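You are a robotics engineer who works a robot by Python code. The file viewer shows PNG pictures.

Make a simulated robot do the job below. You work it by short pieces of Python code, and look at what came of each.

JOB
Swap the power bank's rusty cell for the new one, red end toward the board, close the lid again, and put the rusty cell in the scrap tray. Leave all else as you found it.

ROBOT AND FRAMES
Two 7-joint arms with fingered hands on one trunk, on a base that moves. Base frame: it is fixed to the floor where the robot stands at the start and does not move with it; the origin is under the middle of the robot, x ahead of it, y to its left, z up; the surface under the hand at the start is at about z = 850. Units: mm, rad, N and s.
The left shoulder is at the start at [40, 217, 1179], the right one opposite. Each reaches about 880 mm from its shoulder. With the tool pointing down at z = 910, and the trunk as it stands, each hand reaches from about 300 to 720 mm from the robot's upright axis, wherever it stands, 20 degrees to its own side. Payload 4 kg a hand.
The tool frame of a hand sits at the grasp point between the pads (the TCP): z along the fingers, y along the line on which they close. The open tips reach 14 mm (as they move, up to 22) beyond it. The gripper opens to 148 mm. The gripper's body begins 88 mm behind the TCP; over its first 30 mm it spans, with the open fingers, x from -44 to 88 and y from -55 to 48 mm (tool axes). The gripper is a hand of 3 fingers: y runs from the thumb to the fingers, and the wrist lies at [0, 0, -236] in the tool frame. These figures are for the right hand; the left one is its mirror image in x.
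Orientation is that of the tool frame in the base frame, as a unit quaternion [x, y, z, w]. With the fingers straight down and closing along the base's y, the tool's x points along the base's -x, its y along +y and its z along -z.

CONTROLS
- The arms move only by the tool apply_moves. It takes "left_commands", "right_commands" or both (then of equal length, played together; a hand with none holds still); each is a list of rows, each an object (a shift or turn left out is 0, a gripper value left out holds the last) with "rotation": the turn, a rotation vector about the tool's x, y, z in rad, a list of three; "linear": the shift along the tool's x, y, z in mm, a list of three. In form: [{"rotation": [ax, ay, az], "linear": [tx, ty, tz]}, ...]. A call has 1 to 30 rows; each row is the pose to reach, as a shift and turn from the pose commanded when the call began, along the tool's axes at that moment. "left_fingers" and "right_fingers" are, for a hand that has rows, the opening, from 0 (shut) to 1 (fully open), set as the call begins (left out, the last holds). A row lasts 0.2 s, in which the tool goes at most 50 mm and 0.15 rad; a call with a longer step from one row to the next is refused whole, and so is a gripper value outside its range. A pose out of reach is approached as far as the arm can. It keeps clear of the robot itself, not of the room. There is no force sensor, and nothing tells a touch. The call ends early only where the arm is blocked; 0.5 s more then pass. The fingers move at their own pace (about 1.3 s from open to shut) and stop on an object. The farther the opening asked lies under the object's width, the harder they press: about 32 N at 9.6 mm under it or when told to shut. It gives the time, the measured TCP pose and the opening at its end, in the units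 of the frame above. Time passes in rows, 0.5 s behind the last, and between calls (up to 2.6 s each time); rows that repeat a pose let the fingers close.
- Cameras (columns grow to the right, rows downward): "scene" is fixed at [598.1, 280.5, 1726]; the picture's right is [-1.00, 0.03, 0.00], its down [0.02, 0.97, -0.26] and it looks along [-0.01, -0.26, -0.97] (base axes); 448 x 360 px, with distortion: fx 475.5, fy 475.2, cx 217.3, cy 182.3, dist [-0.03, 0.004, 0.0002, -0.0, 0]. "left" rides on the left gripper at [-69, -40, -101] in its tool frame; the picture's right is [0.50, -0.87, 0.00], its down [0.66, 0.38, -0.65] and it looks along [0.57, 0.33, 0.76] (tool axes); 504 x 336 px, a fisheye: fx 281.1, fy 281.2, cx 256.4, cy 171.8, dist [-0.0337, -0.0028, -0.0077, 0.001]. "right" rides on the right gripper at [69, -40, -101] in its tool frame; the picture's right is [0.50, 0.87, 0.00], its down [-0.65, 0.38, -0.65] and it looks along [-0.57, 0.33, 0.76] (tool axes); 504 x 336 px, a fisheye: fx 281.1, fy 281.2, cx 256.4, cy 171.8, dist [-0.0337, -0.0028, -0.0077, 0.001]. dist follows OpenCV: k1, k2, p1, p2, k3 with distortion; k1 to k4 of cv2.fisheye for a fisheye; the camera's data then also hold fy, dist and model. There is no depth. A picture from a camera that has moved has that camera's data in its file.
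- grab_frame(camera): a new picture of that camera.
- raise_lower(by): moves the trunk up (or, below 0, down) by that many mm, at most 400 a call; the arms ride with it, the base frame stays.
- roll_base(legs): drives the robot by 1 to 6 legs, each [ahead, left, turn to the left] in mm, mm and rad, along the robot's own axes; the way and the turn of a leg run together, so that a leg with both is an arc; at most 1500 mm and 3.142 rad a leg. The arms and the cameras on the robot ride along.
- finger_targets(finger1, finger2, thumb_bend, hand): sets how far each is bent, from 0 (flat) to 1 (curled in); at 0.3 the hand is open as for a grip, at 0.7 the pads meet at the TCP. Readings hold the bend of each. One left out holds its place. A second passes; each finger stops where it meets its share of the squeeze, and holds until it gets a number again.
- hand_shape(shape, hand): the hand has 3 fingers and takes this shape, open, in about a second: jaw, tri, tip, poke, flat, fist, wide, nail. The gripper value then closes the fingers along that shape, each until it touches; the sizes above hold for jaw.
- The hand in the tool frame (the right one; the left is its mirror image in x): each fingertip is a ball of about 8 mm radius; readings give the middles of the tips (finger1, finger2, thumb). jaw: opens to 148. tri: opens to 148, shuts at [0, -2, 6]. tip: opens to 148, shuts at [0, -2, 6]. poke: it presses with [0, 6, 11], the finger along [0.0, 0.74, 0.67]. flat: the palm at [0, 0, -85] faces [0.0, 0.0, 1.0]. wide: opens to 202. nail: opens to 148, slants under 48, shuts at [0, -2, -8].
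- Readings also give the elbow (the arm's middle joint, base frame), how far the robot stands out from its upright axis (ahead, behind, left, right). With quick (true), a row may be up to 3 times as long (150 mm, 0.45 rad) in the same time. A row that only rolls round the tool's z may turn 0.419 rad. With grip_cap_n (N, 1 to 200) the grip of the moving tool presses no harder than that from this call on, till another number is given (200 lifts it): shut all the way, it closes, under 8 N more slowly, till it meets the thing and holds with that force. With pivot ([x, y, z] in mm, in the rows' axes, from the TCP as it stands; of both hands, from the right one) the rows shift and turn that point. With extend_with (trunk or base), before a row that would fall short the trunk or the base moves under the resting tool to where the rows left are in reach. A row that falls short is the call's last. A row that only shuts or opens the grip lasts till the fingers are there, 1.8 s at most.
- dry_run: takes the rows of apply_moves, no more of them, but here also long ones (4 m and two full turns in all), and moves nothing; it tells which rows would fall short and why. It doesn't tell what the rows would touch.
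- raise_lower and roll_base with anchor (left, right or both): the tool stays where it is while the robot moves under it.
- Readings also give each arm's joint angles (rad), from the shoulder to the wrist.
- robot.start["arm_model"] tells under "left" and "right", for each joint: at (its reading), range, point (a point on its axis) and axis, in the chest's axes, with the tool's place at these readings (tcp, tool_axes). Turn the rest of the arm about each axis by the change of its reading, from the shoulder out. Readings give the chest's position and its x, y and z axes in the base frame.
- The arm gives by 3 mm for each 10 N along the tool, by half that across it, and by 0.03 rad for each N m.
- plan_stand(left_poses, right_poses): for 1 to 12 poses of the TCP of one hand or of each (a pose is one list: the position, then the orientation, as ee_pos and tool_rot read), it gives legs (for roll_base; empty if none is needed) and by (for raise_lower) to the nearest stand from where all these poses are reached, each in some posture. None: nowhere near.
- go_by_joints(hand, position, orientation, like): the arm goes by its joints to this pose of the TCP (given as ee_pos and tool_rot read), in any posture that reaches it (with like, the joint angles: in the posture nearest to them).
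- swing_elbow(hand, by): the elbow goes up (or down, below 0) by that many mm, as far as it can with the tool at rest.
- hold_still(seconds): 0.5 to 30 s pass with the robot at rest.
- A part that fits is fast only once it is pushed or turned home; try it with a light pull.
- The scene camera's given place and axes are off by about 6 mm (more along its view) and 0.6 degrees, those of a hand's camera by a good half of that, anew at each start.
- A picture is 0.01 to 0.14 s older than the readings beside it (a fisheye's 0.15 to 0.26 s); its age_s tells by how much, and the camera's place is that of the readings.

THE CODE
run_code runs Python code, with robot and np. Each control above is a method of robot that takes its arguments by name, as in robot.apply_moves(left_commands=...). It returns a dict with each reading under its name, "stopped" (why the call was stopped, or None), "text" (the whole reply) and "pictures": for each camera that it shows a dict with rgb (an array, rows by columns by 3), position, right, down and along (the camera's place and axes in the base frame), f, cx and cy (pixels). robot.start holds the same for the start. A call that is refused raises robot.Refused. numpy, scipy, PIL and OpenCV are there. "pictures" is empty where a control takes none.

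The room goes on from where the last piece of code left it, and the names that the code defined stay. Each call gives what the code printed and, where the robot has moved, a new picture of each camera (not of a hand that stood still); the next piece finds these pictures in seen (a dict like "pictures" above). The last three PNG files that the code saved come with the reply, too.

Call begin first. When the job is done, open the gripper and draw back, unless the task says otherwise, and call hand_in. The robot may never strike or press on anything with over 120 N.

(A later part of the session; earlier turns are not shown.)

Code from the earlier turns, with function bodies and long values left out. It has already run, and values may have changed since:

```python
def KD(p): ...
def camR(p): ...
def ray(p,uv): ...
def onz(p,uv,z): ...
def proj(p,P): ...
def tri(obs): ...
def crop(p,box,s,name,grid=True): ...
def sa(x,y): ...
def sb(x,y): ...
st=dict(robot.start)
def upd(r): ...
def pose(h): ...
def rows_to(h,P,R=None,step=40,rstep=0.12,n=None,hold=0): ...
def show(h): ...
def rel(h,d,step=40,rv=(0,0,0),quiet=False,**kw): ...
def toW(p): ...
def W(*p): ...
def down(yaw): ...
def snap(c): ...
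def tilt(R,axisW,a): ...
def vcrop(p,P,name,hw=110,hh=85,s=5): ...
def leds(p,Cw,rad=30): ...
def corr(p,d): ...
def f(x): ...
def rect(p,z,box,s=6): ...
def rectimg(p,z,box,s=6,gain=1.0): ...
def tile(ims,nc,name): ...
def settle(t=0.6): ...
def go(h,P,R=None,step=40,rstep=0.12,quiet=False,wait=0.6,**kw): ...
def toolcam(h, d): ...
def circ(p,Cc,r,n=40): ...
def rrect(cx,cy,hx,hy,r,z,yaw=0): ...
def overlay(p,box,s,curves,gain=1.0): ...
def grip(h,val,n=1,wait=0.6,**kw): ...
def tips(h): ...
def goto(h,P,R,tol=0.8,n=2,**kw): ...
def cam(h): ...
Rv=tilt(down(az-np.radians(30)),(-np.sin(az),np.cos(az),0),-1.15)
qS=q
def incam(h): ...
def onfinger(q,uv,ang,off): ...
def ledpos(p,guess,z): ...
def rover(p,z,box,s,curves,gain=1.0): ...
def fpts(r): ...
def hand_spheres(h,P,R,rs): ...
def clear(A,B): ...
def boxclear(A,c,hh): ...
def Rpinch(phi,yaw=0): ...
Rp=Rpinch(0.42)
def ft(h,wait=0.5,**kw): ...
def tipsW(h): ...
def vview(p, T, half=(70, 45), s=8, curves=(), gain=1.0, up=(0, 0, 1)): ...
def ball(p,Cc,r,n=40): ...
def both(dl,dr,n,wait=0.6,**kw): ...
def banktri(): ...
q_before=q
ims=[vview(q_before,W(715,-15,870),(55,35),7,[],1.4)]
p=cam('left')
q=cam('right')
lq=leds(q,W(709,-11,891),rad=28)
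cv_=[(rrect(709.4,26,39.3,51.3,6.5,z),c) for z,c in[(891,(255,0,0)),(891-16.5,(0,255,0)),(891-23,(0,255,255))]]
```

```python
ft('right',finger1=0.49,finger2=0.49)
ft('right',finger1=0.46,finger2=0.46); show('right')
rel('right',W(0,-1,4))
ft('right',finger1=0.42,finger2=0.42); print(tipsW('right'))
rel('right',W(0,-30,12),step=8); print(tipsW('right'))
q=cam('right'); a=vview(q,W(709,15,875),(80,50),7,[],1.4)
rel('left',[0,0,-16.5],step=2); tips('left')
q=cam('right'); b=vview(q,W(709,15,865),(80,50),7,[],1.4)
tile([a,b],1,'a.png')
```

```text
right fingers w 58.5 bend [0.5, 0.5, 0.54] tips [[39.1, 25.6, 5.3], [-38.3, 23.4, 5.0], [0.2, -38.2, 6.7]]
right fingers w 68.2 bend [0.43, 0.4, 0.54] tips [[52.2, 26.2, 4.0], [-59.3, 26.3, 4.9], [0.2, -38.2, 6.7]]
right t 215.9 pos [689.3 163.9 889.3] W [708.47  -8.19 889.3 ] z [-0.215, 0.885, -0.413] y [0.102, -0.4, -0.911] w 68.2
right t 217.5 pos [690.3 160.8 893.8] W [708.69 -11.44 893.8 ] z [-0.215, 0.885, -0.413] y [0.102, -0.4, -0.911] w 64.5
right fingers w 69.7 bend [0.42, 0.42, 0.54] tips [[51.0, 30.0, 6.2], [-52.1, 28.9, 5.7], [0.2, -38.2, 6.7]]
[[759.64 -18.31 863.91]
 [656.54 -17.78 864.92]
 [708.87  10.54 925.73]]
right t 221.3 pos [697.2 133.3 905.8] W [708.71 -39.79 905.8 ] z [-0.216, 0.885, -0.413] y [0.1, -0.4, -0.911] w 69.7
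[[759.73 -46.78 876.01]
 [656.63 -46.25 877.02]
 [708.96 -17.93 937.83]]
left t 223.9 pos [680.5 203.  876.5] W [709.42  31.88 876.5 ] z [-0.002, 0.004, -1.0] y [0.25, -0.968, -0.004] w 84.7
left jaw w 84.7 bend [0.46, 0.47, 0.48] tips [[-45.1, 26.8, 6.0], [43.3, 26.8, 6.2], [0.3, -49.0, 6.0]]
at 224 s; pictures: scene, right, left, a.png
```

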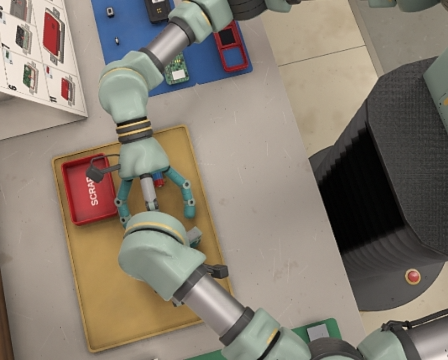

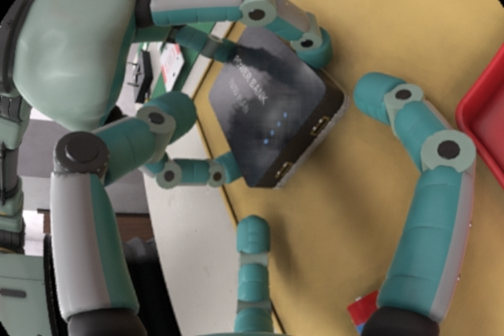

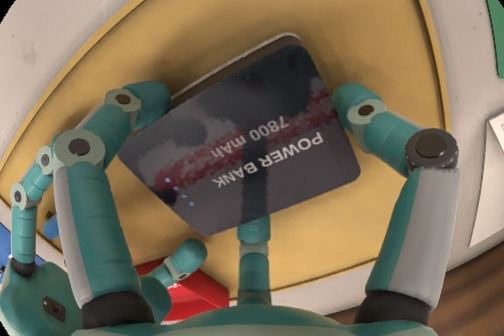

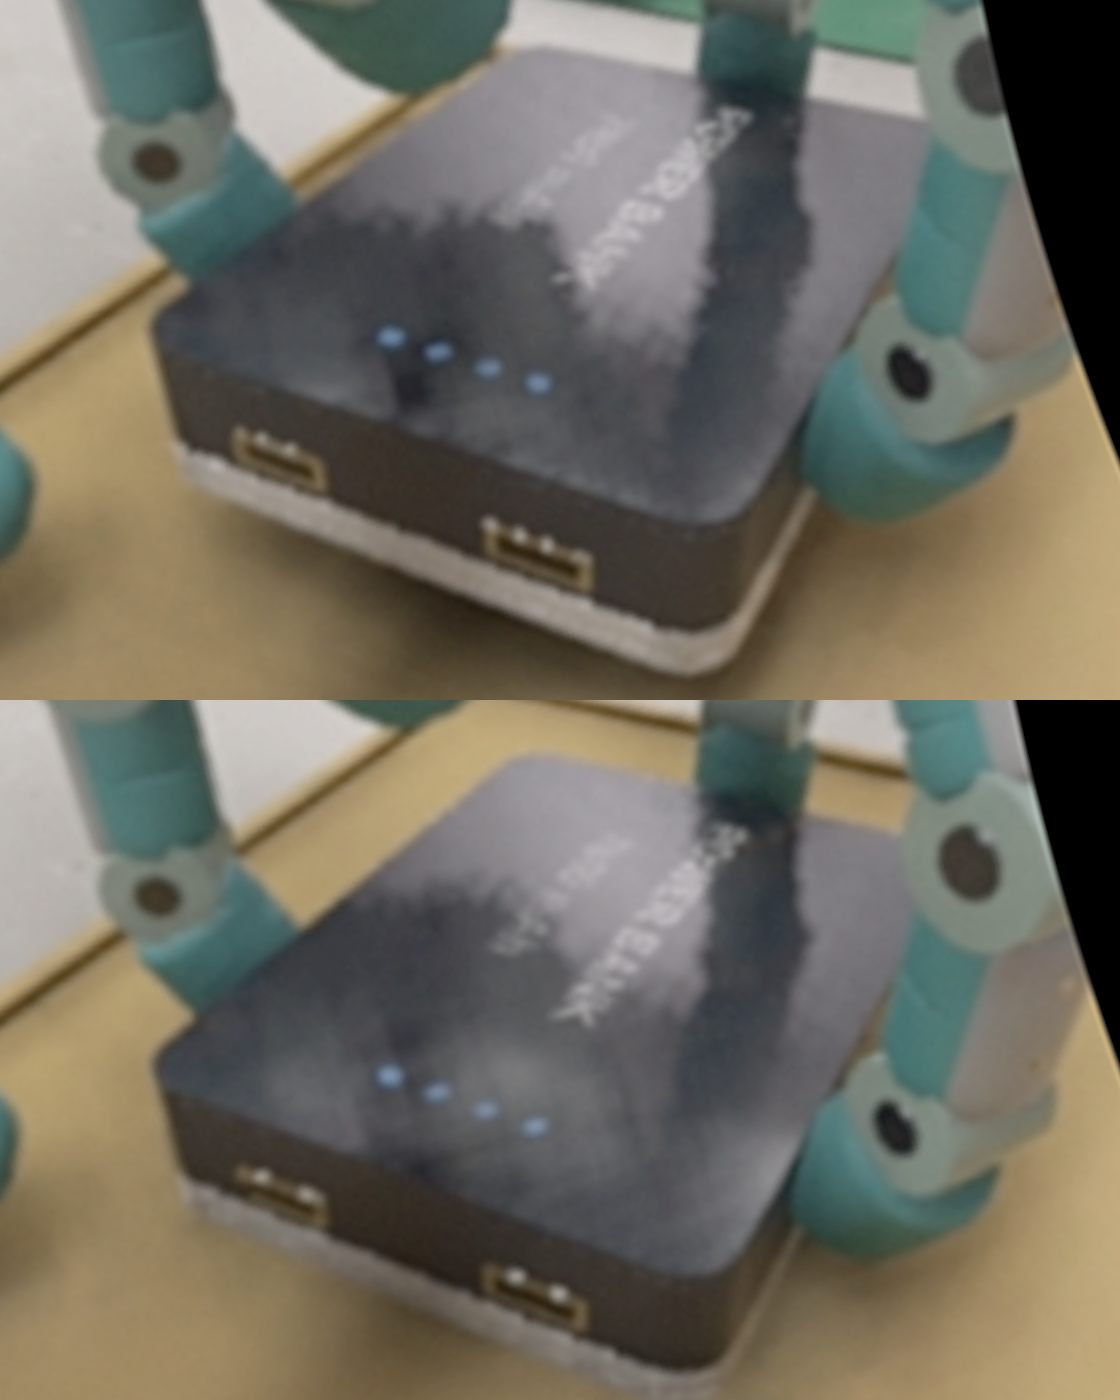

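```python
grip('left',0.78); tips('left')
def zat(p,uv,xy):
    d=ray(p,uv)[0]; o=np.array(p['position']); t=np.linalg.norm(W(xy[0],xy[1],0)[:2]-o[:2])/np.linalg.norm(d[:2]); return toW(o+t*d)
print('seam',zat(qS,(236,98.7),(668,-45)),'bottom',zat(qS,(236,88.5),(668,-45)),'minus lift 55')
print('seam far',zat(qS,(157,101),(744,-45)),'top',zat(qS,(157,121.5),(744,-45)),zat(qS,(157,92.5),(744,-45)))
# touch the mat with the open left fingers
z0=pose('left')[0][2]; cmd=z0
for i in range(6):
    go('left',pose('left')[0]+[0,0,-2 if i>0 else -4],None,quiet=True); cmd-=2 if i>0 else 4
    print(round(cmd,1),pose('left')[0][2],tipsW('left')[:,2])
    if pose('left')[0][2]-cmd>3: break
rel('left',[0,0,875.5-cmd])
```

```text
left jaw w 116.2 bend [0.39, 0.39, 0.39] tips [[-57.3, 32.1, 6.8], [56.9, 32.6, 5.7], [-0.6, -64.8, 5.9]]
seam [666.73 -44.14 913.34] bottom [666.7  -44.12 906.88] minus lift 55
seam far [742.98 -43.78 913.75] top [743.43 -44.32 930.26] [742.85 -43.63 906.9 ]
871.4 870.1 [863.14 864.3  864.46]
869.4 869.9 [863.05 864.58 864.27]
867.4 870.0 [863.95 863.72 863.83]
865.4 869.6 [863.86 863.42 864.42]
left t 232.5 pos [680.7 204.4 874. ] W [709.95  33.19 874.  ] z [-0.004, 0.003, -1.0] y [0.25, -0.968, -0.004] w 115.4
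at 233 s; pictures: scene, left
```

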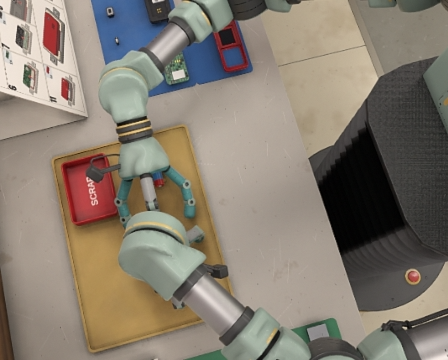

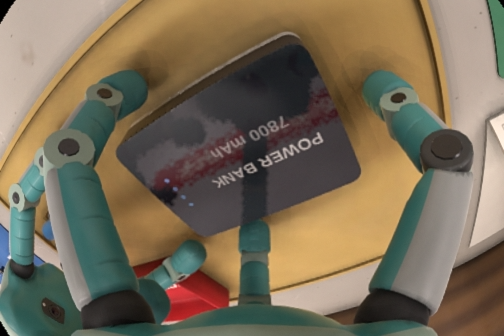

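```python
rel('left',[0,0,25],step=10)
p=cam('left'); L,a,s_=ledpos(p,(709,-11),875.5); print(L,a,s_)
rover(p,875.5,(650,765,-50,95),7,[(rrect(L[0]-0.5,L[1]+37.4,39.3,51.3,6.5,875.5,0),(255,0,0))]).save('b.png')
bc=np.array([L[0]-0.4,L[1]+37.4])
goto('left',W(bc[0],bc[1]+6,874.7),down(np.pi),step=10)
grip('left',0.55,grip_cap_n=6); tips('left')
grip('left',0.3,grip_cap_n=28); tips('left'); show('left')
rel('left',[0,0,10.5],step=3); tips('left')
q=cam('right'); vview(q,W(709,15,875),(80,50),7,[],1.4).save('a.png')
```

```text
left t 234.3 pos [678.9 203.4 899.7] W [707.96  32.65 899.7 ] z [-0.004, 0.003, -1.0] y [0.25, -0.968, -0.004] w 115.4
[711.31 -13.81 875.5 ] 0.008495315941437629 6.900511149355334
left t 238.2 pos [682.  201.6 875.2] W [710.53  30.16 875.2 ] z [0.001, 0.004, -1.0] y [0.242, -0.97, -0.004] w 115.4
left jaw w 91.7 bend [0.46, 0.47, 0.46] tips [[-47.2, 25.1, 6.5], [45.0, 23.8, 6.1], [0.3, -54.8, 7.4]]
left jaw w 85.5 bend [0.46, 0.48, 0.47] tips [[-44.8, 24.7, 5.7], [44.4, 23.0, 4.9], [0.0, -50.4, 6.0]]
left t 241.7 pos [681.4 198.9 874.1] W [709.3   27.68 874.1 ] z [0.001, 0.004, -1.0] y [0.242, -0.97, -0.004] w 85.5
left t 243.7 pos [681.6 199.3 885.2] W [709.59  28.02 885.2 ] z [0.001, 0.004, -1.0] y [0.242, -0.97, -0.004] w 85.2
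left jaw w 85.2 bend [0.46, 0.48, 0.47] tips [[-44.8, 24.7, 5.7], [44.4, 23.0, 4.9], [0.0, -50.4, 6.0]]
at 244 s; pictures: scene, left, b.png, a.png
```

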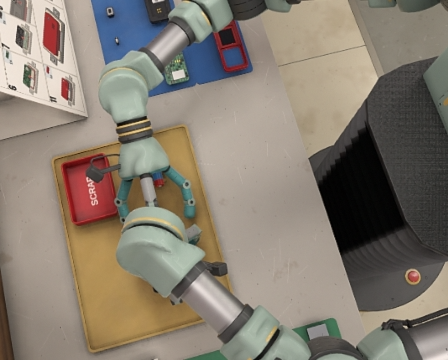

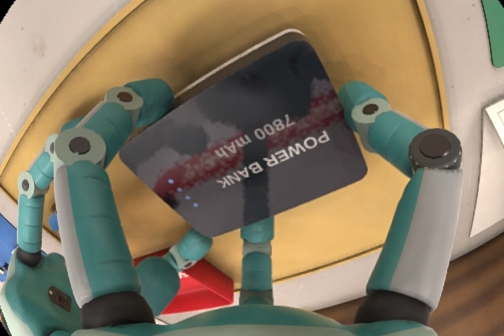

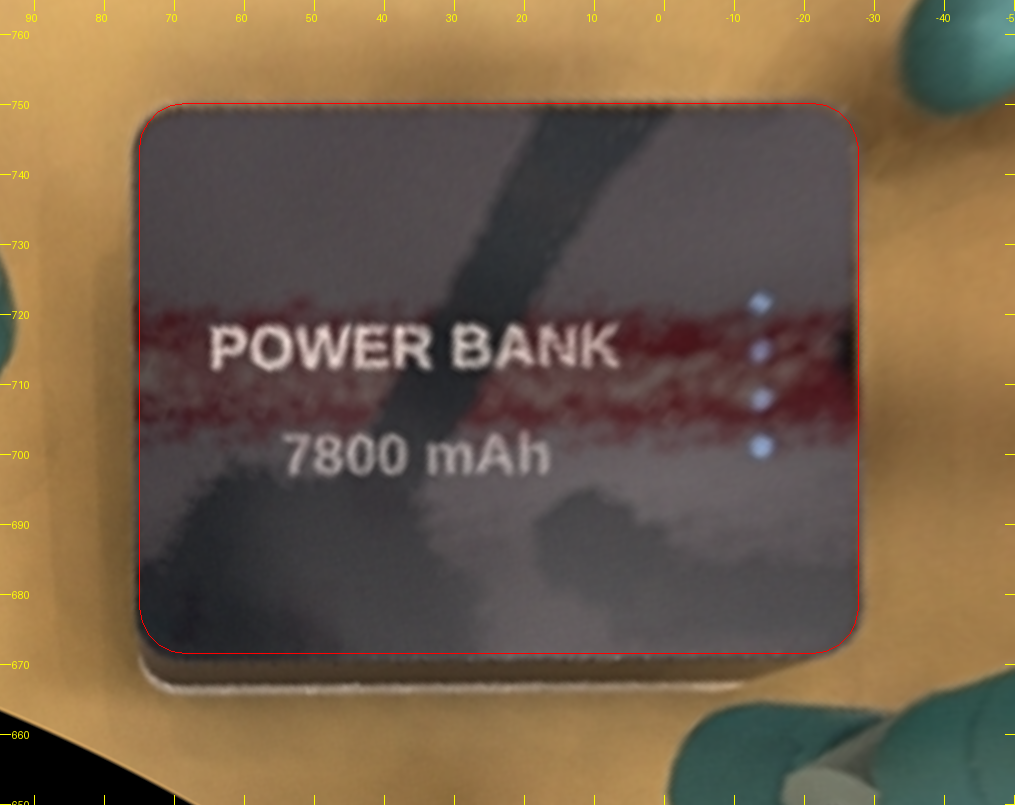

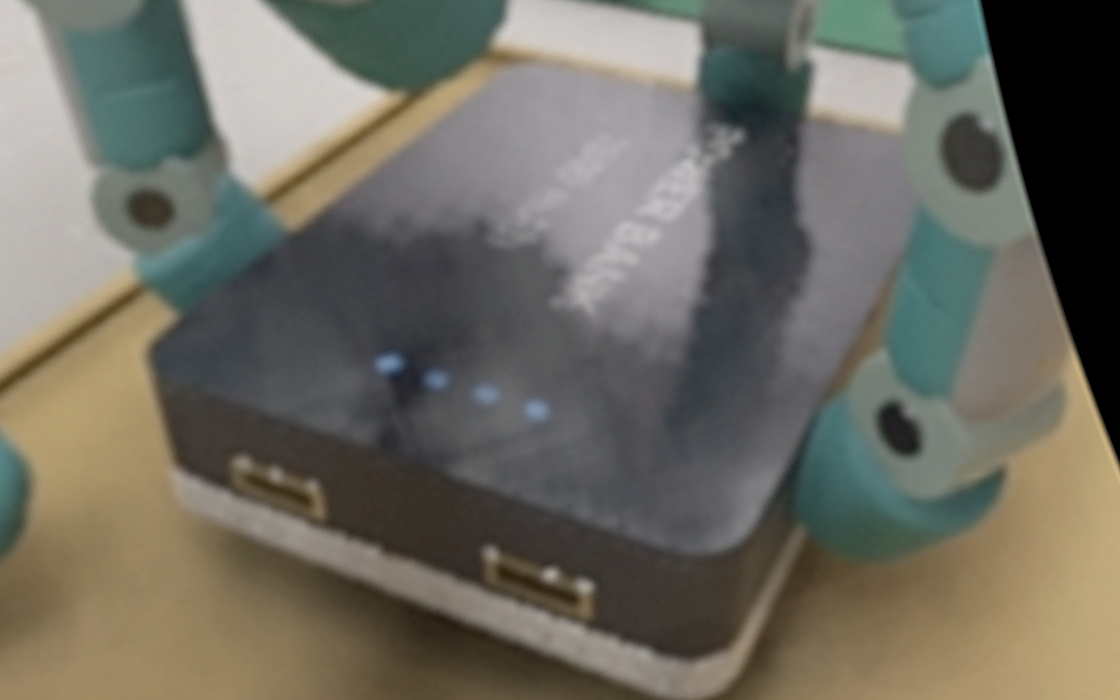

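```python
go('right',W(709.6,-13,898),Rp,step=6); print(tipsW('right')[:2].ravel())
ft('right',finger1=0.44,finger2=0.44)
goto('right',W(709.6,-12.5,894.3),Rp,step=2,n=1)
ft('right',finger1=0.62,finger2=0.62)
show('right'); show('left'); print(tipsW('right')[:2].ravel(),tipsW('left').ravel())
q=cam('right'); q_before=q
vview(q,W(715,-15,870),(70,45),9,[(ball(q,W(t),8),(255,255,0)) for t in tipsW('right')],1.4).save('a.png')
```

```text
right t 245.9 pos [691.5 160.4 897.6] W [709.76 -12.12 897.6 ] z [-0.217, 0.888, -0.406] y [0.101, -0.393, -0.914] w 69.7
[760.85 -18.82 867.86 657.74 -18.46 868.67]
right fingers w 66.6 bend [0.44, 0.44, 0.54] tips [[48.9, 27.3, 6.3], [-48.6, 29.3, 5.9], [0.2, -38.2, 6.7]]
right t 249.8 pos [692.9 158.3 894.9] W [710.6  -14.49 894.9 ] z [-0.22, 0.885, -0.41] y [0.096, -0.399, -0.912] w 66.7
right fingers w 60.4 bend [0.47, 0.46, 0.54] tips [[44.9, 23.1, 8.1], [-46.6, 22.9, 7.4], [0.2, -38.2, 6.7]]
right t 251.4 pos [691.7 156.3 894.5] W [708.96 -16.14 894.5 ] z [-0.216, 0.885, -0.412] y [0.097, -0.401, -0.911] w 60.4
left t 251.4 pos [682.4 199.4 886.1] W [710.39  27.92 886.1 ] z [0.001, 0.004, -1.0] y [0.244, -0.97, -0.004] w 85.4
[753.82 -18.55 870.08 662.32 -18.57 870.62] [664.85   1.57 879.29 754.64   3.62 879.92 710.32  78.35 880.29]
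at 251 s; pictures: scene, right, a.png
```

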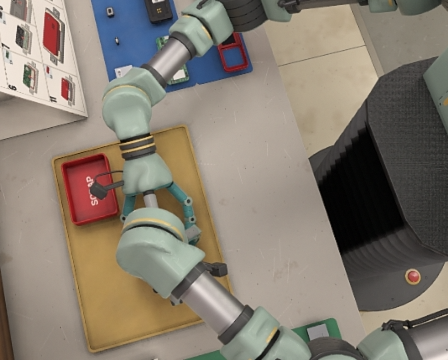

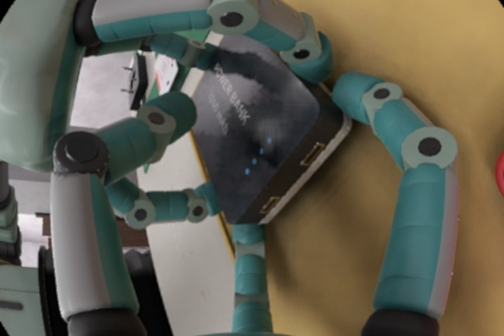

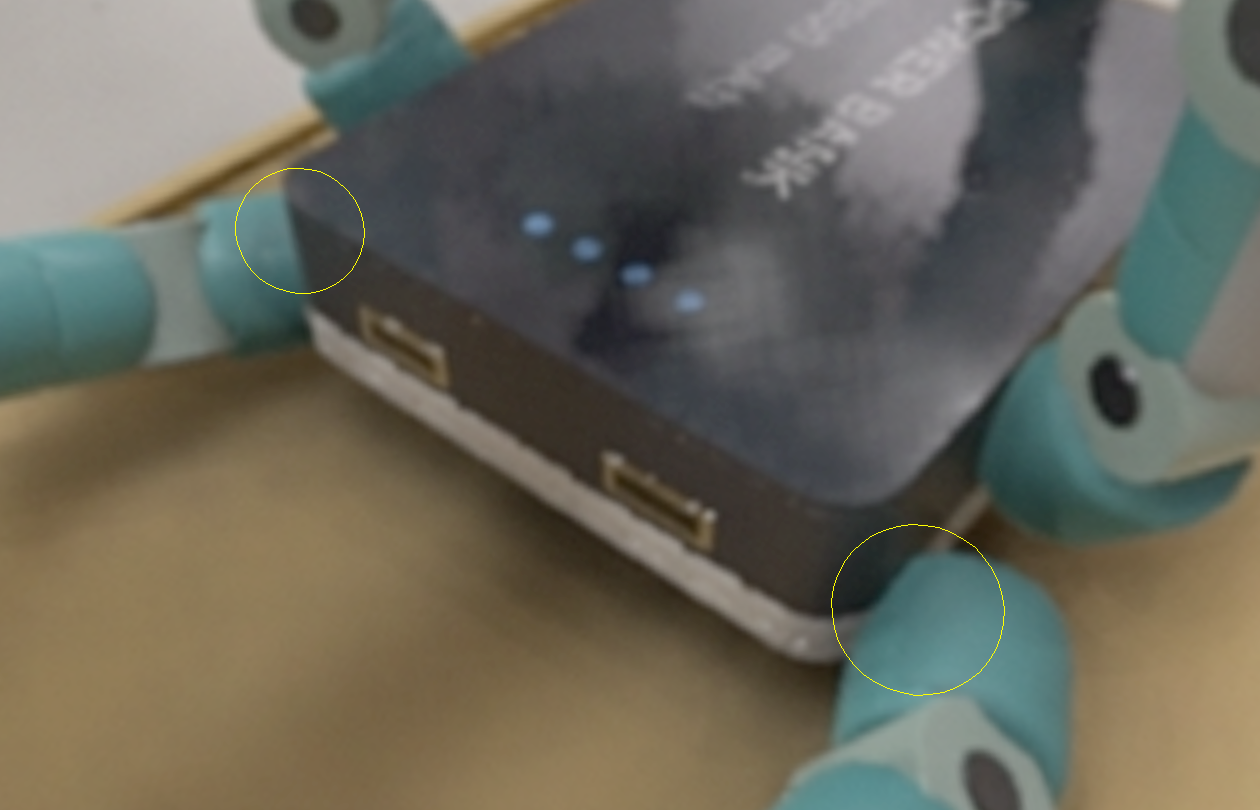

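```python
ims=[vview(q_before,W(715,-15,870),(55,35),7,[],1.4)]
for i in range(3):
    rel('right',[0,0,-2],step=1,quiet=True); 
    print('R',pose('right')[0][2],'L',pose('left')[0][2],tipsW('right')[:2].ravel(),st['right_fingertips'][:2])
    q=cam('right'); ims.append(vview(q,W(715,-15,870),(55,35),7,[],1.4))
    t=tipsW('right')
    if t[0,0]-t[1,0]<86: break
tile(ims,2,'a.png')
```

```text
R 891.8 L 885.2 [756.37 -16.43 868.05 664.56 -17.33 868.  ] [[45.2, 22.1, 8.5], [-46.6, 22.9, 7.4]]
R 891.4 L 884.9 [755.76 -17.21 867.65 664.36 -18.4  868.17] [[45.2, 22.1, 8.5], [-46.2, 22.5, 6.9]]
R 889.8 L 885.5 [755.78 -17.06 867.23 664.67 -18.79 866.57] [[44.9, 20.8, 8.5], [-46.2, 22.5, 6.9]]
at 256 s; pictures: scene, right, a.png
```

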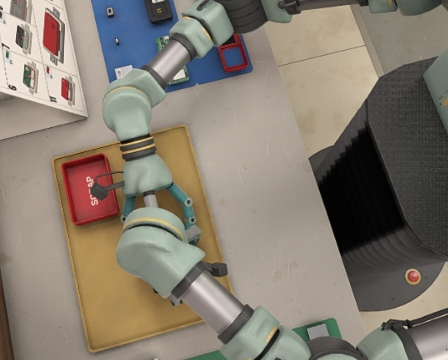

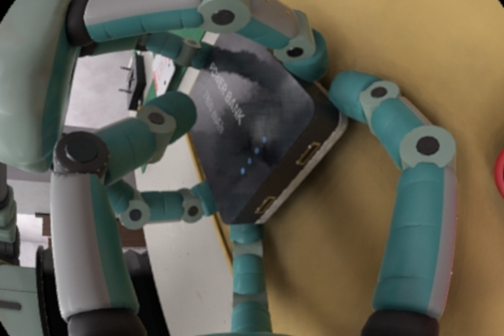

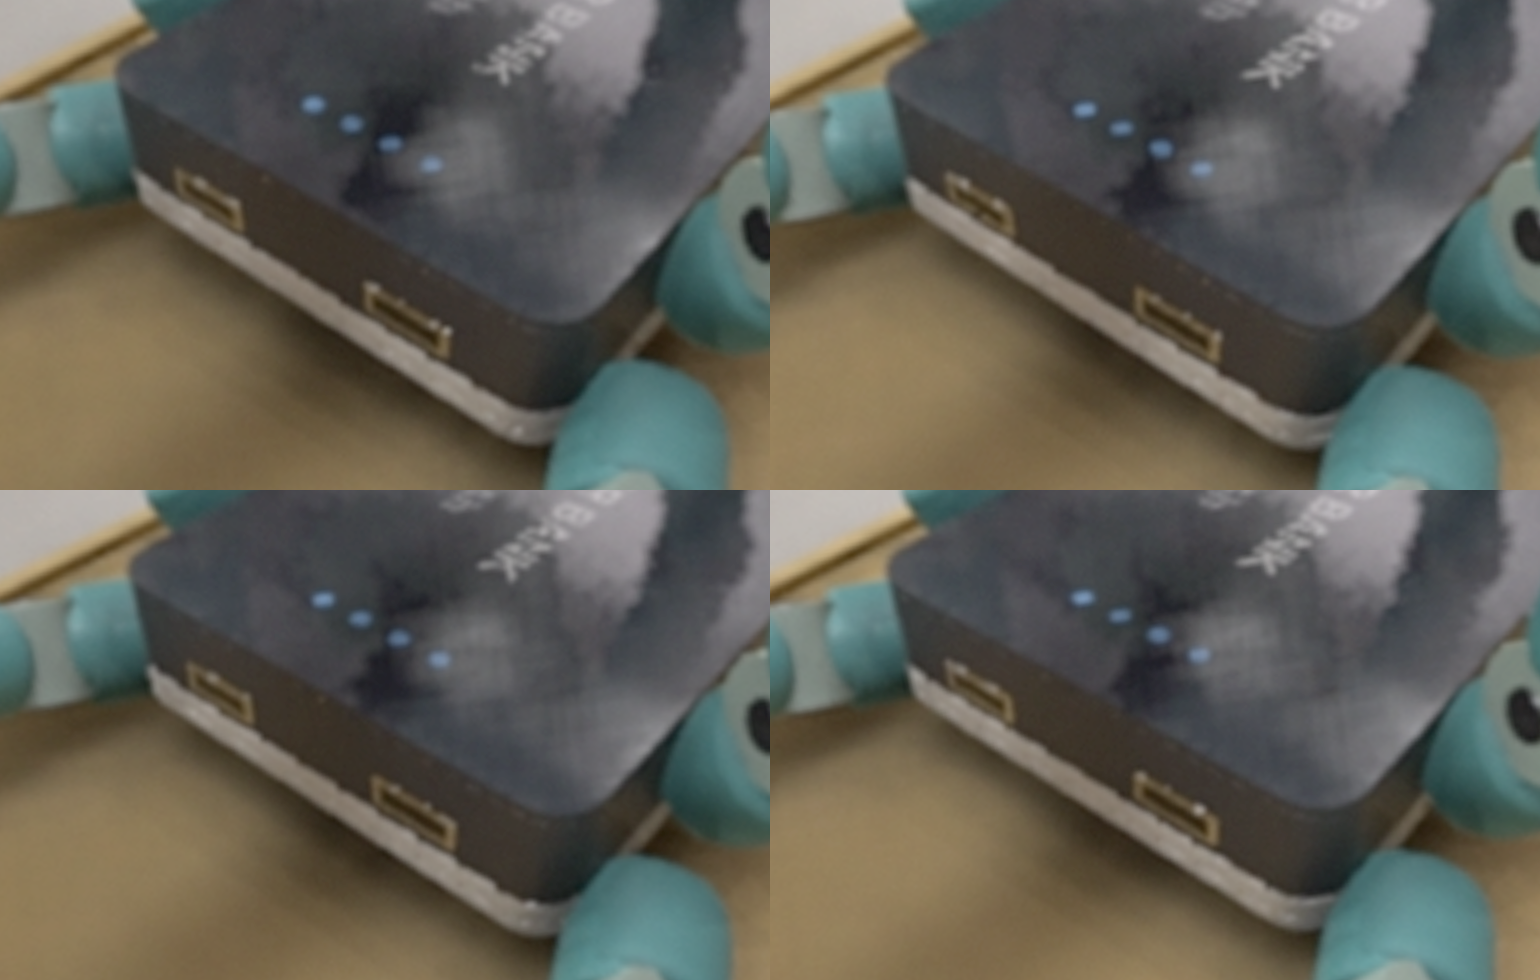

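```python
ims=[]
for i in range(3):
    rel('left',[0,0,2.5],step=2.5,quiet=True); 
    print('R',pose('right')[0][2],'L',pose('left')[0][2],tipsW('right')[:2].ravel(),st['right_fingertips'][:2],st['left_fingertips'])
    q=cam('right'); ims.append(vview(q,W(715,-15,870),(55,35),7,[],1.4))
    t=tipsW('right')
    if t[0,0]-t[1,0]<87: break
tile(ims,2,'a.png')
```

```text
R 890.5 L 886.1 [755.83 -16.89 867.98 665.03 -17.15 868.13] [[44.9, 20.8, 8.5], [-45.9, 21.0, 8.0]] [[-45.6, 26.3, 6.6], [44.2, 24.4, 6.2], [0.0, -50.4, 6.0]]
R 887.0 L 891.6 [734.89 -13.02 867.29 683.28 -14.54 868.04] [[24.2, 17.8, 8.5], [-27.4, 17.8, 6.6]] [[-45.3, 27.1, 6.3], [44.1, 25.5, 6.0], [0.5, -49.8, 6.8]]
at 259 s; pictures: scene, right, left, a.png
```

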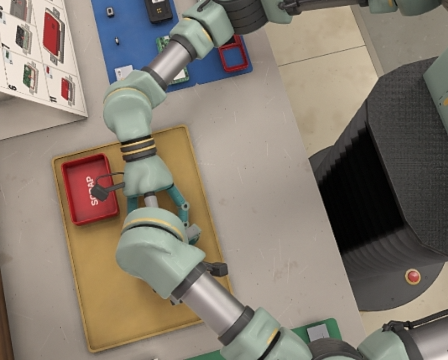

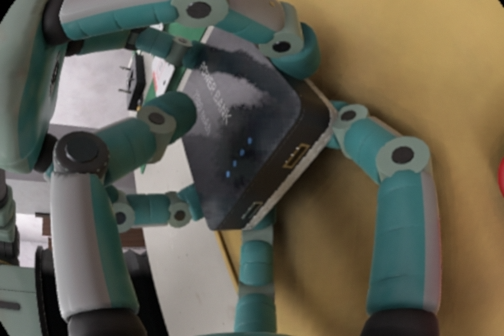

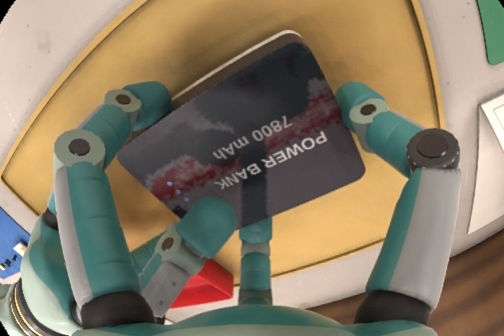

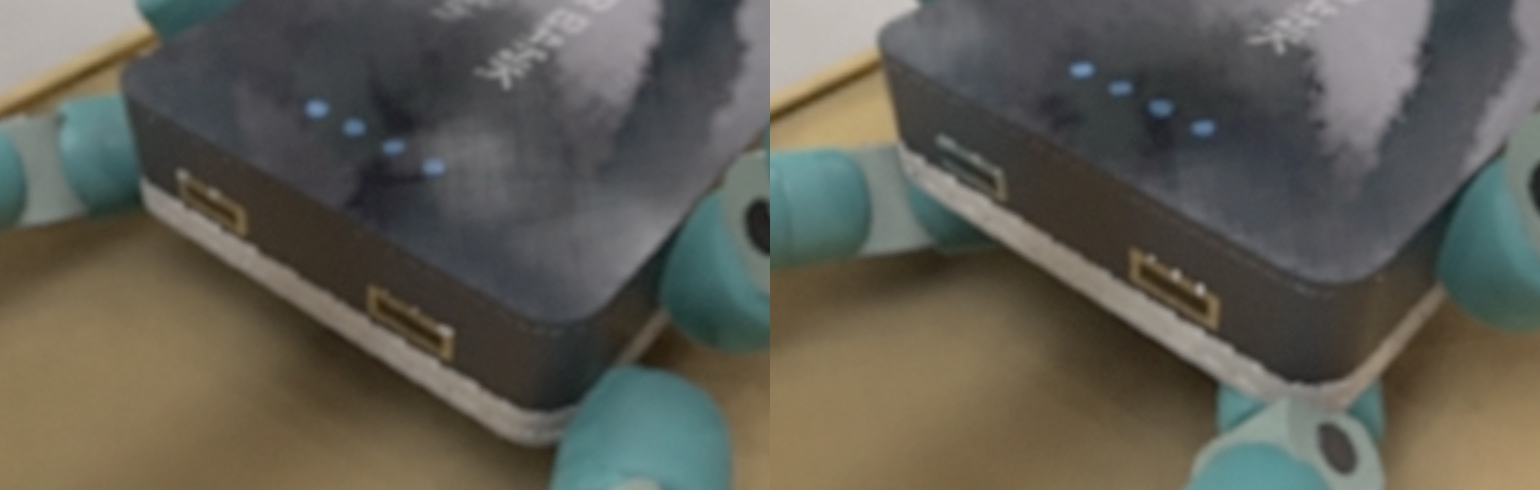

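```python
rel('left',[0,0,4],step=2,quiet=True)
rel('right',[0,0,2],quiet=True)
ft('right',finger1=0.52,finger2=0.52)
rel('right',[0,0,2],quiet=True)
ft('right',finger1=0.48,finger2=0.48)
rel('right',[0,0,3],quiet=True)
ft('right',finger1=0.43,finger2=0.43); print(tipsW('right'))
rel('right',W(0,-30,11),step=8); print(tipsW('right'))
z=pose('left')[0][2]; rel('left',[0,0,875-z],step=3)
grip('left',0.75); tips('left')
q=cam('right'); vview(q,W(709,15,865),(80,50),7,[],1.4).save('a.png')
```

```text
right fingers w 53.5 bend [0.52, 0.54, 0.54] tips [[34.9, 21.2, 6.0], [-32.6, 19.4, 5.9], [0.2, -38.2, 6.7]]
right fingers w 60.3 bend [0.48, 0.48, 0.54] tips [[42.0, 25.3, 5.8], [-43.5, 25.5, 5.2], [0.2, -38.2, 6.7]]
right fingers w 68.1 bend [0.43, 0.43, 0.54] tips [[50.6, 29.7, 6.6], [-50.2, 29.1, 6.0], [0.2, -38.2, 6.7]]
[[761.72 -20.58 865.95]
 [660.92 -20.57 866.83]
 [711.46   7.38 927.94]]
right t 271.3 pos [701.  128.3 905.5] W [711.19 -45.56 905.5 ] z [-0.219, 0.886, -0.408] y [0.097, -0.396, -0.913] w 68.1
[[761.74 -51.82 875.65]
 [660.94 -51.81 876.53]
 [711.48 -23.86 937.64]]
left t 273.4 pos [680.7 199.4 875. ] W [708.74  28.34 875.  ] z [0.001, 0.006, -1.0] y [0.242, -0.97, -0.006] w 84.8
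left jaw w 112.2 bend [0.4, 0.4, 0.4] tips [[-54.5, 32.4, 6.4], [54.8, 31.8, 6.6], [-0.2, -62.3, 6.0]]
at 276 s; pictures: scene, right, left, a.png
```

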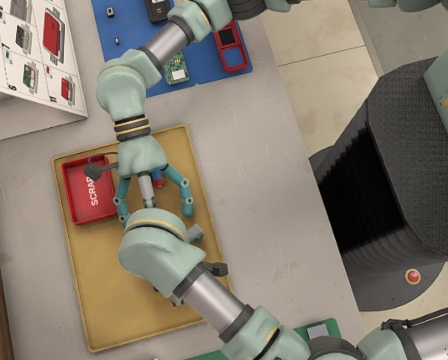

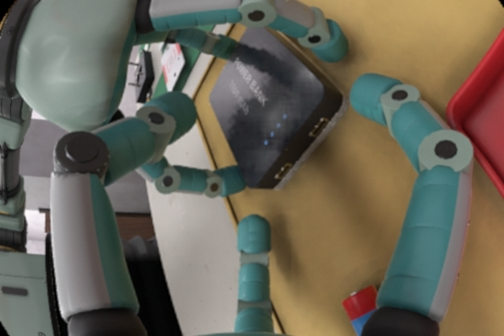

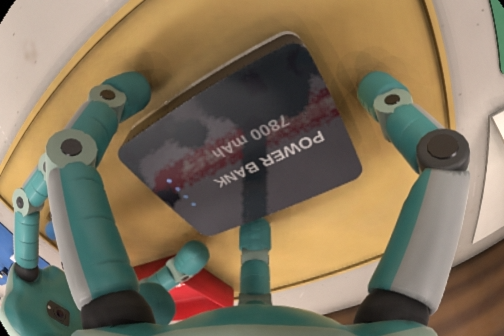

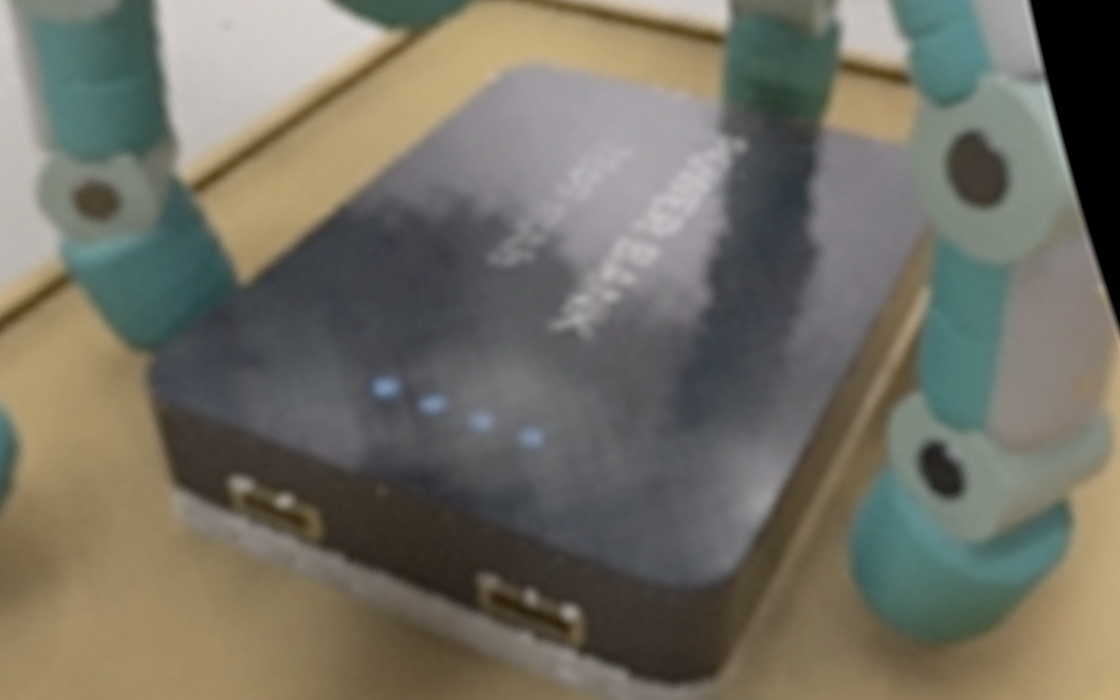

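```python
rel('left',W(0.5,1,3),step=2,quiet=True)
grip('left',0.3,n=3,grip_cap_n=2.5,wait=2.0); tips('left')
settle(1.0); tips('left')
q0=cam('right')
rel('left',[0,0,8],step=1.5); tips('left')
q=cam('right'); tile([vview(x,W(709,15,865),(80,50),7,[],1.4) for x in(q0,q)],1,'a.png')
```

```text
left jaw w 89.7 bend [0.45, 0.46, 0.46] tips [[-47.2, 26.5, 6.4], [44.7, 23.5, 5.7], [-0.3, -52.3, 6.1]]
left jaw w 89.7 bend [0.45, 0.46, 0.46] tips [[-47.2, 26.5, 6.4], [44.7, 23.5, 5.7], [-0.3, -52.3, 6.1]]
left t 283.9 pos [682.  202.5 887.8] W [710.75  31.03 887.8 ] z [0.001, 0.006, -1.0] y [0.24, -0.971, -0.006] w 89.3
left jaw w 89.3 bend [0.45, 0.47, 0.46] tips [[-47.2, 26.5, 6.4], [44.7, 23.5, 5.7], [-0.3, -52.3, 6.1]]
at 284 s; pictures: scene, left, a.png
```

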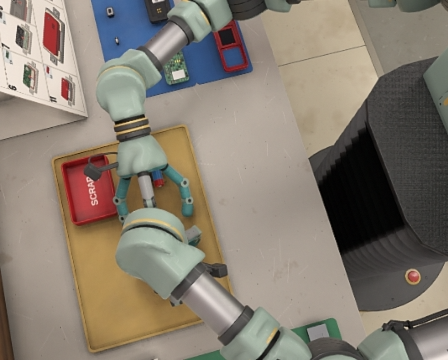

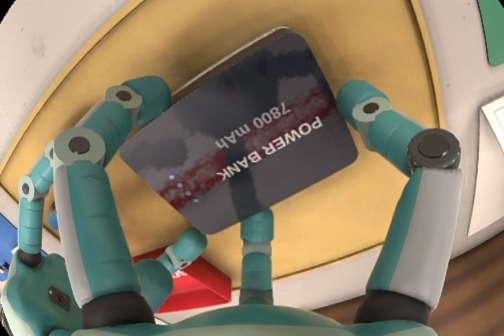

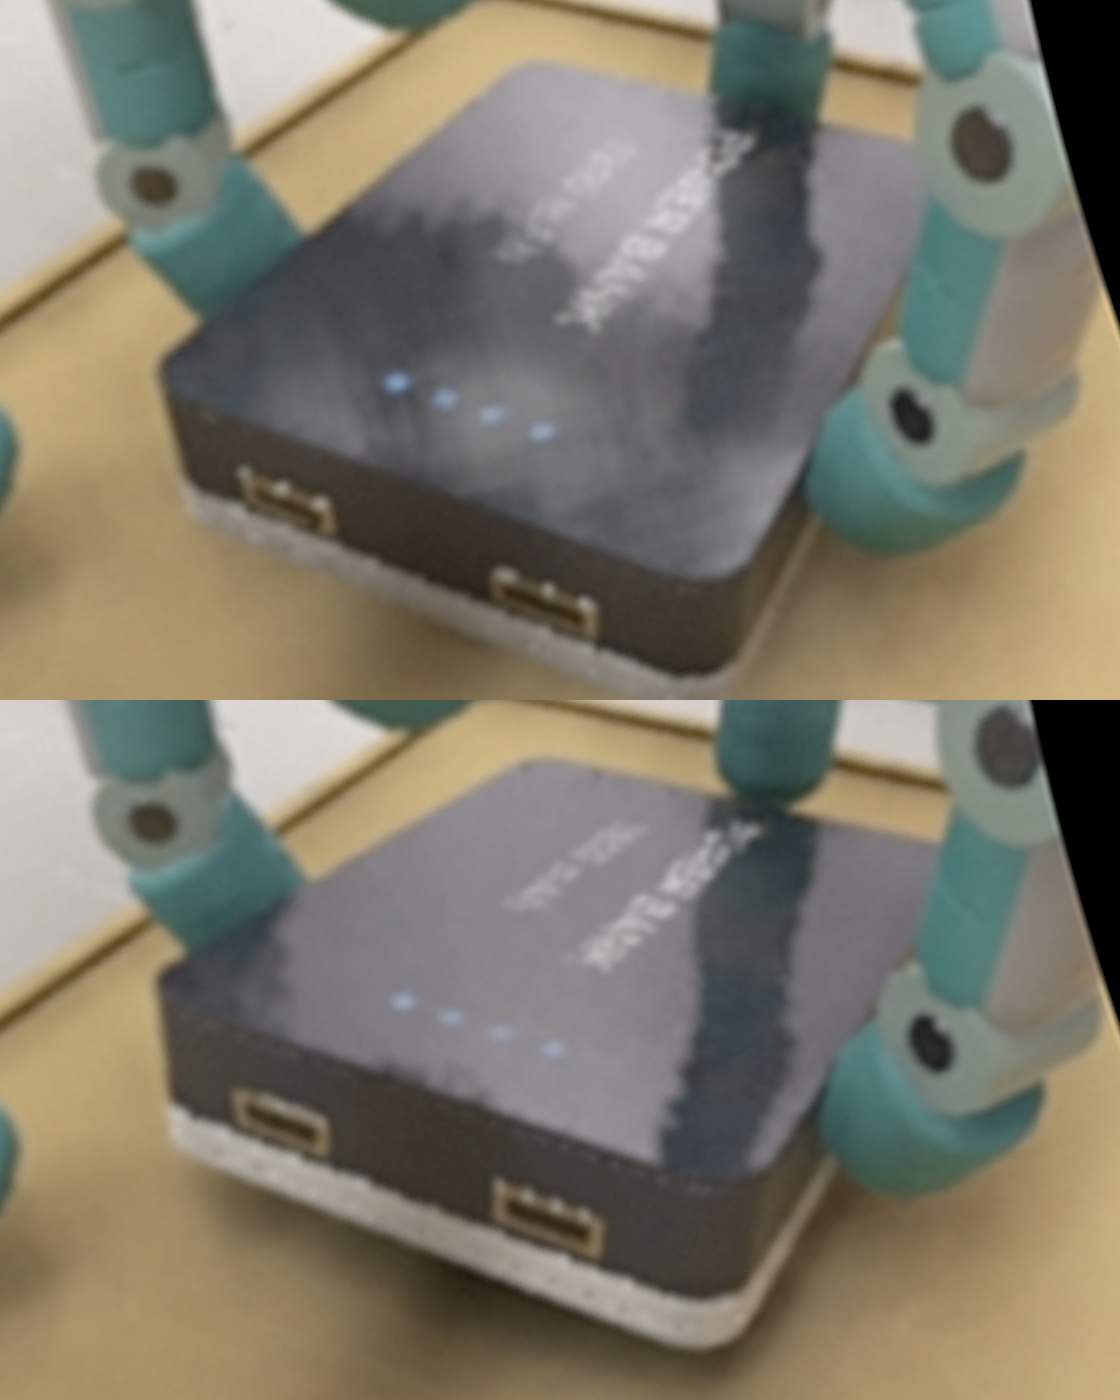

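```python
rel('left',[0,0,-9],step=1.5)
grip('left',0.78,grip_cap_n=20)
rel('left',[0,0,22],step=10)
go('right',W(700,-120,985),Rp,step=20)
grip('right',0.05)
go('right',W(610,-150,990),Rv,rstep=0.13)
p=cam('left'); L,a,s_=ledpos(p,(709,-11),875.5); print(L,a,s_)
bc=np.array([L[0]-0.4,L[1]+37.4])
rover(p,875.5,(650,765,-50,95),7,[(rrect(L[0]-0.5,L[1]+37.4,39.3,51.3,6.5,875.5,0),(255,0,0))]).save('b.png')
```

```text
left t 286.3 pos [682.7 201.8 879.1] W [711.26  30.18 879.1 ] z [-0.001, 0.006, -1.0] y [0.24, -0.971, -0.006] w 89.3
left t 290.0 pos [682.7 202.  900.2] W [711.31  30.37 900.2 ] z [0.001, 0.004, -1.0] y [0.242, -0.97, -0.004] w 114.3
right t 292.3 pos [706.7  54.2 986.1] W [ 698.74 -118.83  986.1 ] z [-0.219, 0.886, -0.408] y [0.097, -0.396, -0.913] w 68.1
right t 299.2 pos [627.9   3.5 990.4] W [ 610.   -148.91  990.4 ] z [0.25, 0.88, -0.404] y [-0.776, 0.431, 0.459] w 7.9
[711.78 -14.97 875.5 ] 0.01388922488683016 6.730119713932808
at 299 s; pictures: scene, right, left, b.png
```

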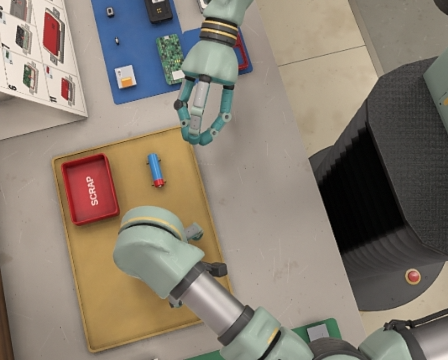

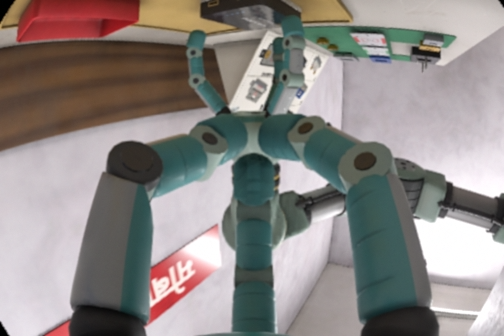

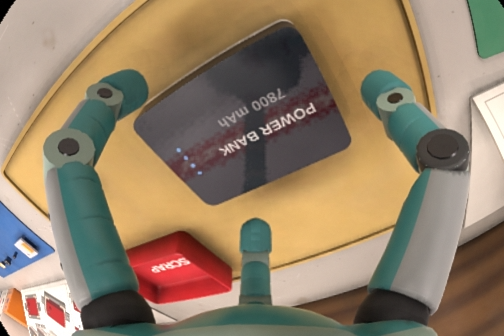

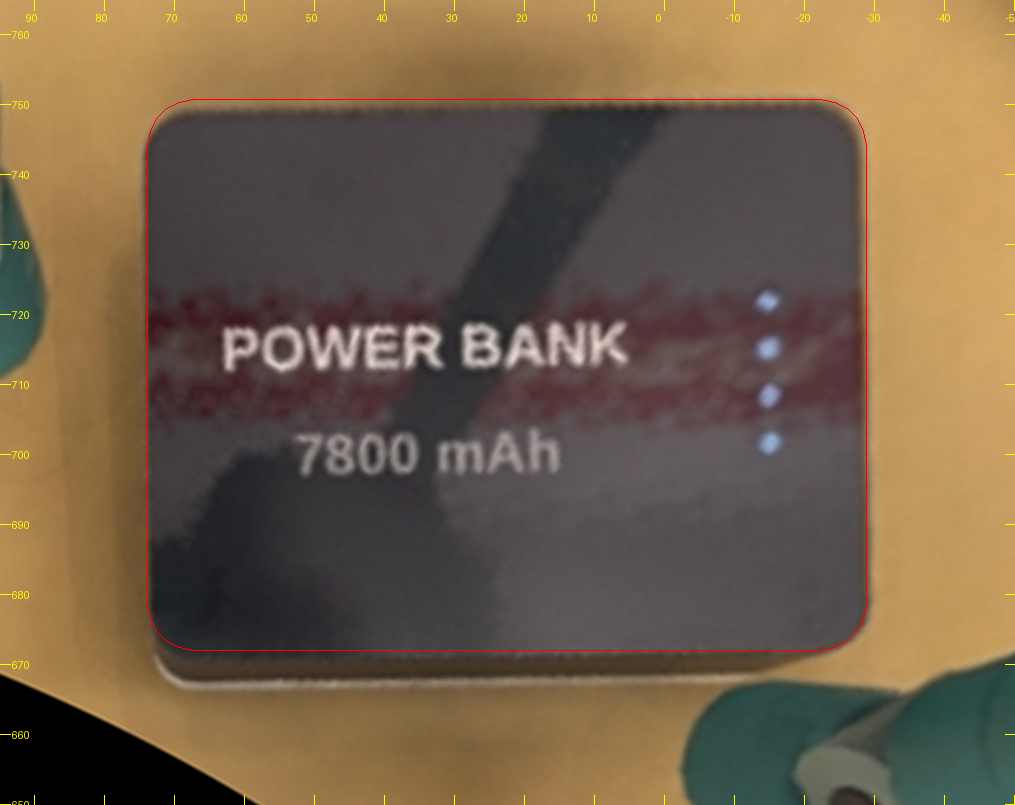

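```python
goto('left',W(bc[0]-0.5,bc[1]+6,875),down(np.pi+0.014),step=10)
grip('left',0.55,grip_cap_n=6)
grip('left',0.3,grip_cap_n=20); tips('left')
go('right',W(628,-78,940),Rv,step=20)
rel('left',[0,0,62],step=8)
ims=[]; lev=[]
def lv():
    q=cam('right'); lev.append((q,pose('left'))); P=pose('left')[0]; return vview(q,P+[0,0,-10],(75,24),10,[],1.5)
ims.append(lv())
for k in range(3):
    rel('left',[0,0,0],rv=(0,0,-np.pi/3),rstep=0.1); ims.append(lv())
tile(ims,1,'a.png'); tips('left')
```

```text
left t 303.1 pos [680.9 198.5 875.5] W [708.71  27.42 875.5 ] z [0.004, -0.001, -1.0] y [0.26, -0.966, 0.003] w 114.3
left jaw w 88.1 bend [0.47, 0.47, 0.45] tips [[-44.7, 23.9, 6.3], [44.5, 24.3, 6.3], [-0.1, -53.6, 6.6]]
right t 308.6 pos [630.4  76.3 939.3] W [630.08 -78.89 939.3 ] z [0.248, 0.878, -0.41] y [-0.776, 0.433, 0.458] w 7.9
left t 311.3 pos [681.6 198.8 937.3] W [709.47  27.54 937.3 ] z [0.004, -0.001, -1.0] y [0.26, -0.966, 0.003] w 87.6
left t 314.8 pos [682.5 198.6 937.4] W [710.29  27.12 937.4 ] z [-0.003, 0.003, -1.0] y [-0.707, -0.707, -0.0] w 87.7
left t 318.4 pos [682.  199.  937.2] W [709.9   27.63 937.2 ] z [0.004, -0.002, -1.0] y [-0.966, 0.258, -0.004] w 87.7
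left t 321.8 pos [680.1 198.9 939.8] W [708.03  28.   939.8 ] z [-0.0, 0.002, -1.0] y [-0.258, 0.966, 0.002] w 87.6
left jaw w 87.6 bend [0.47, 0.46, 0.46] tips [[-44.7, 26.2, 6.0], [45.4, 26.0, 6.6], [0.5, -52.7, 5.8]]
at 322 s; pictures: scene, right, left, a.png
```

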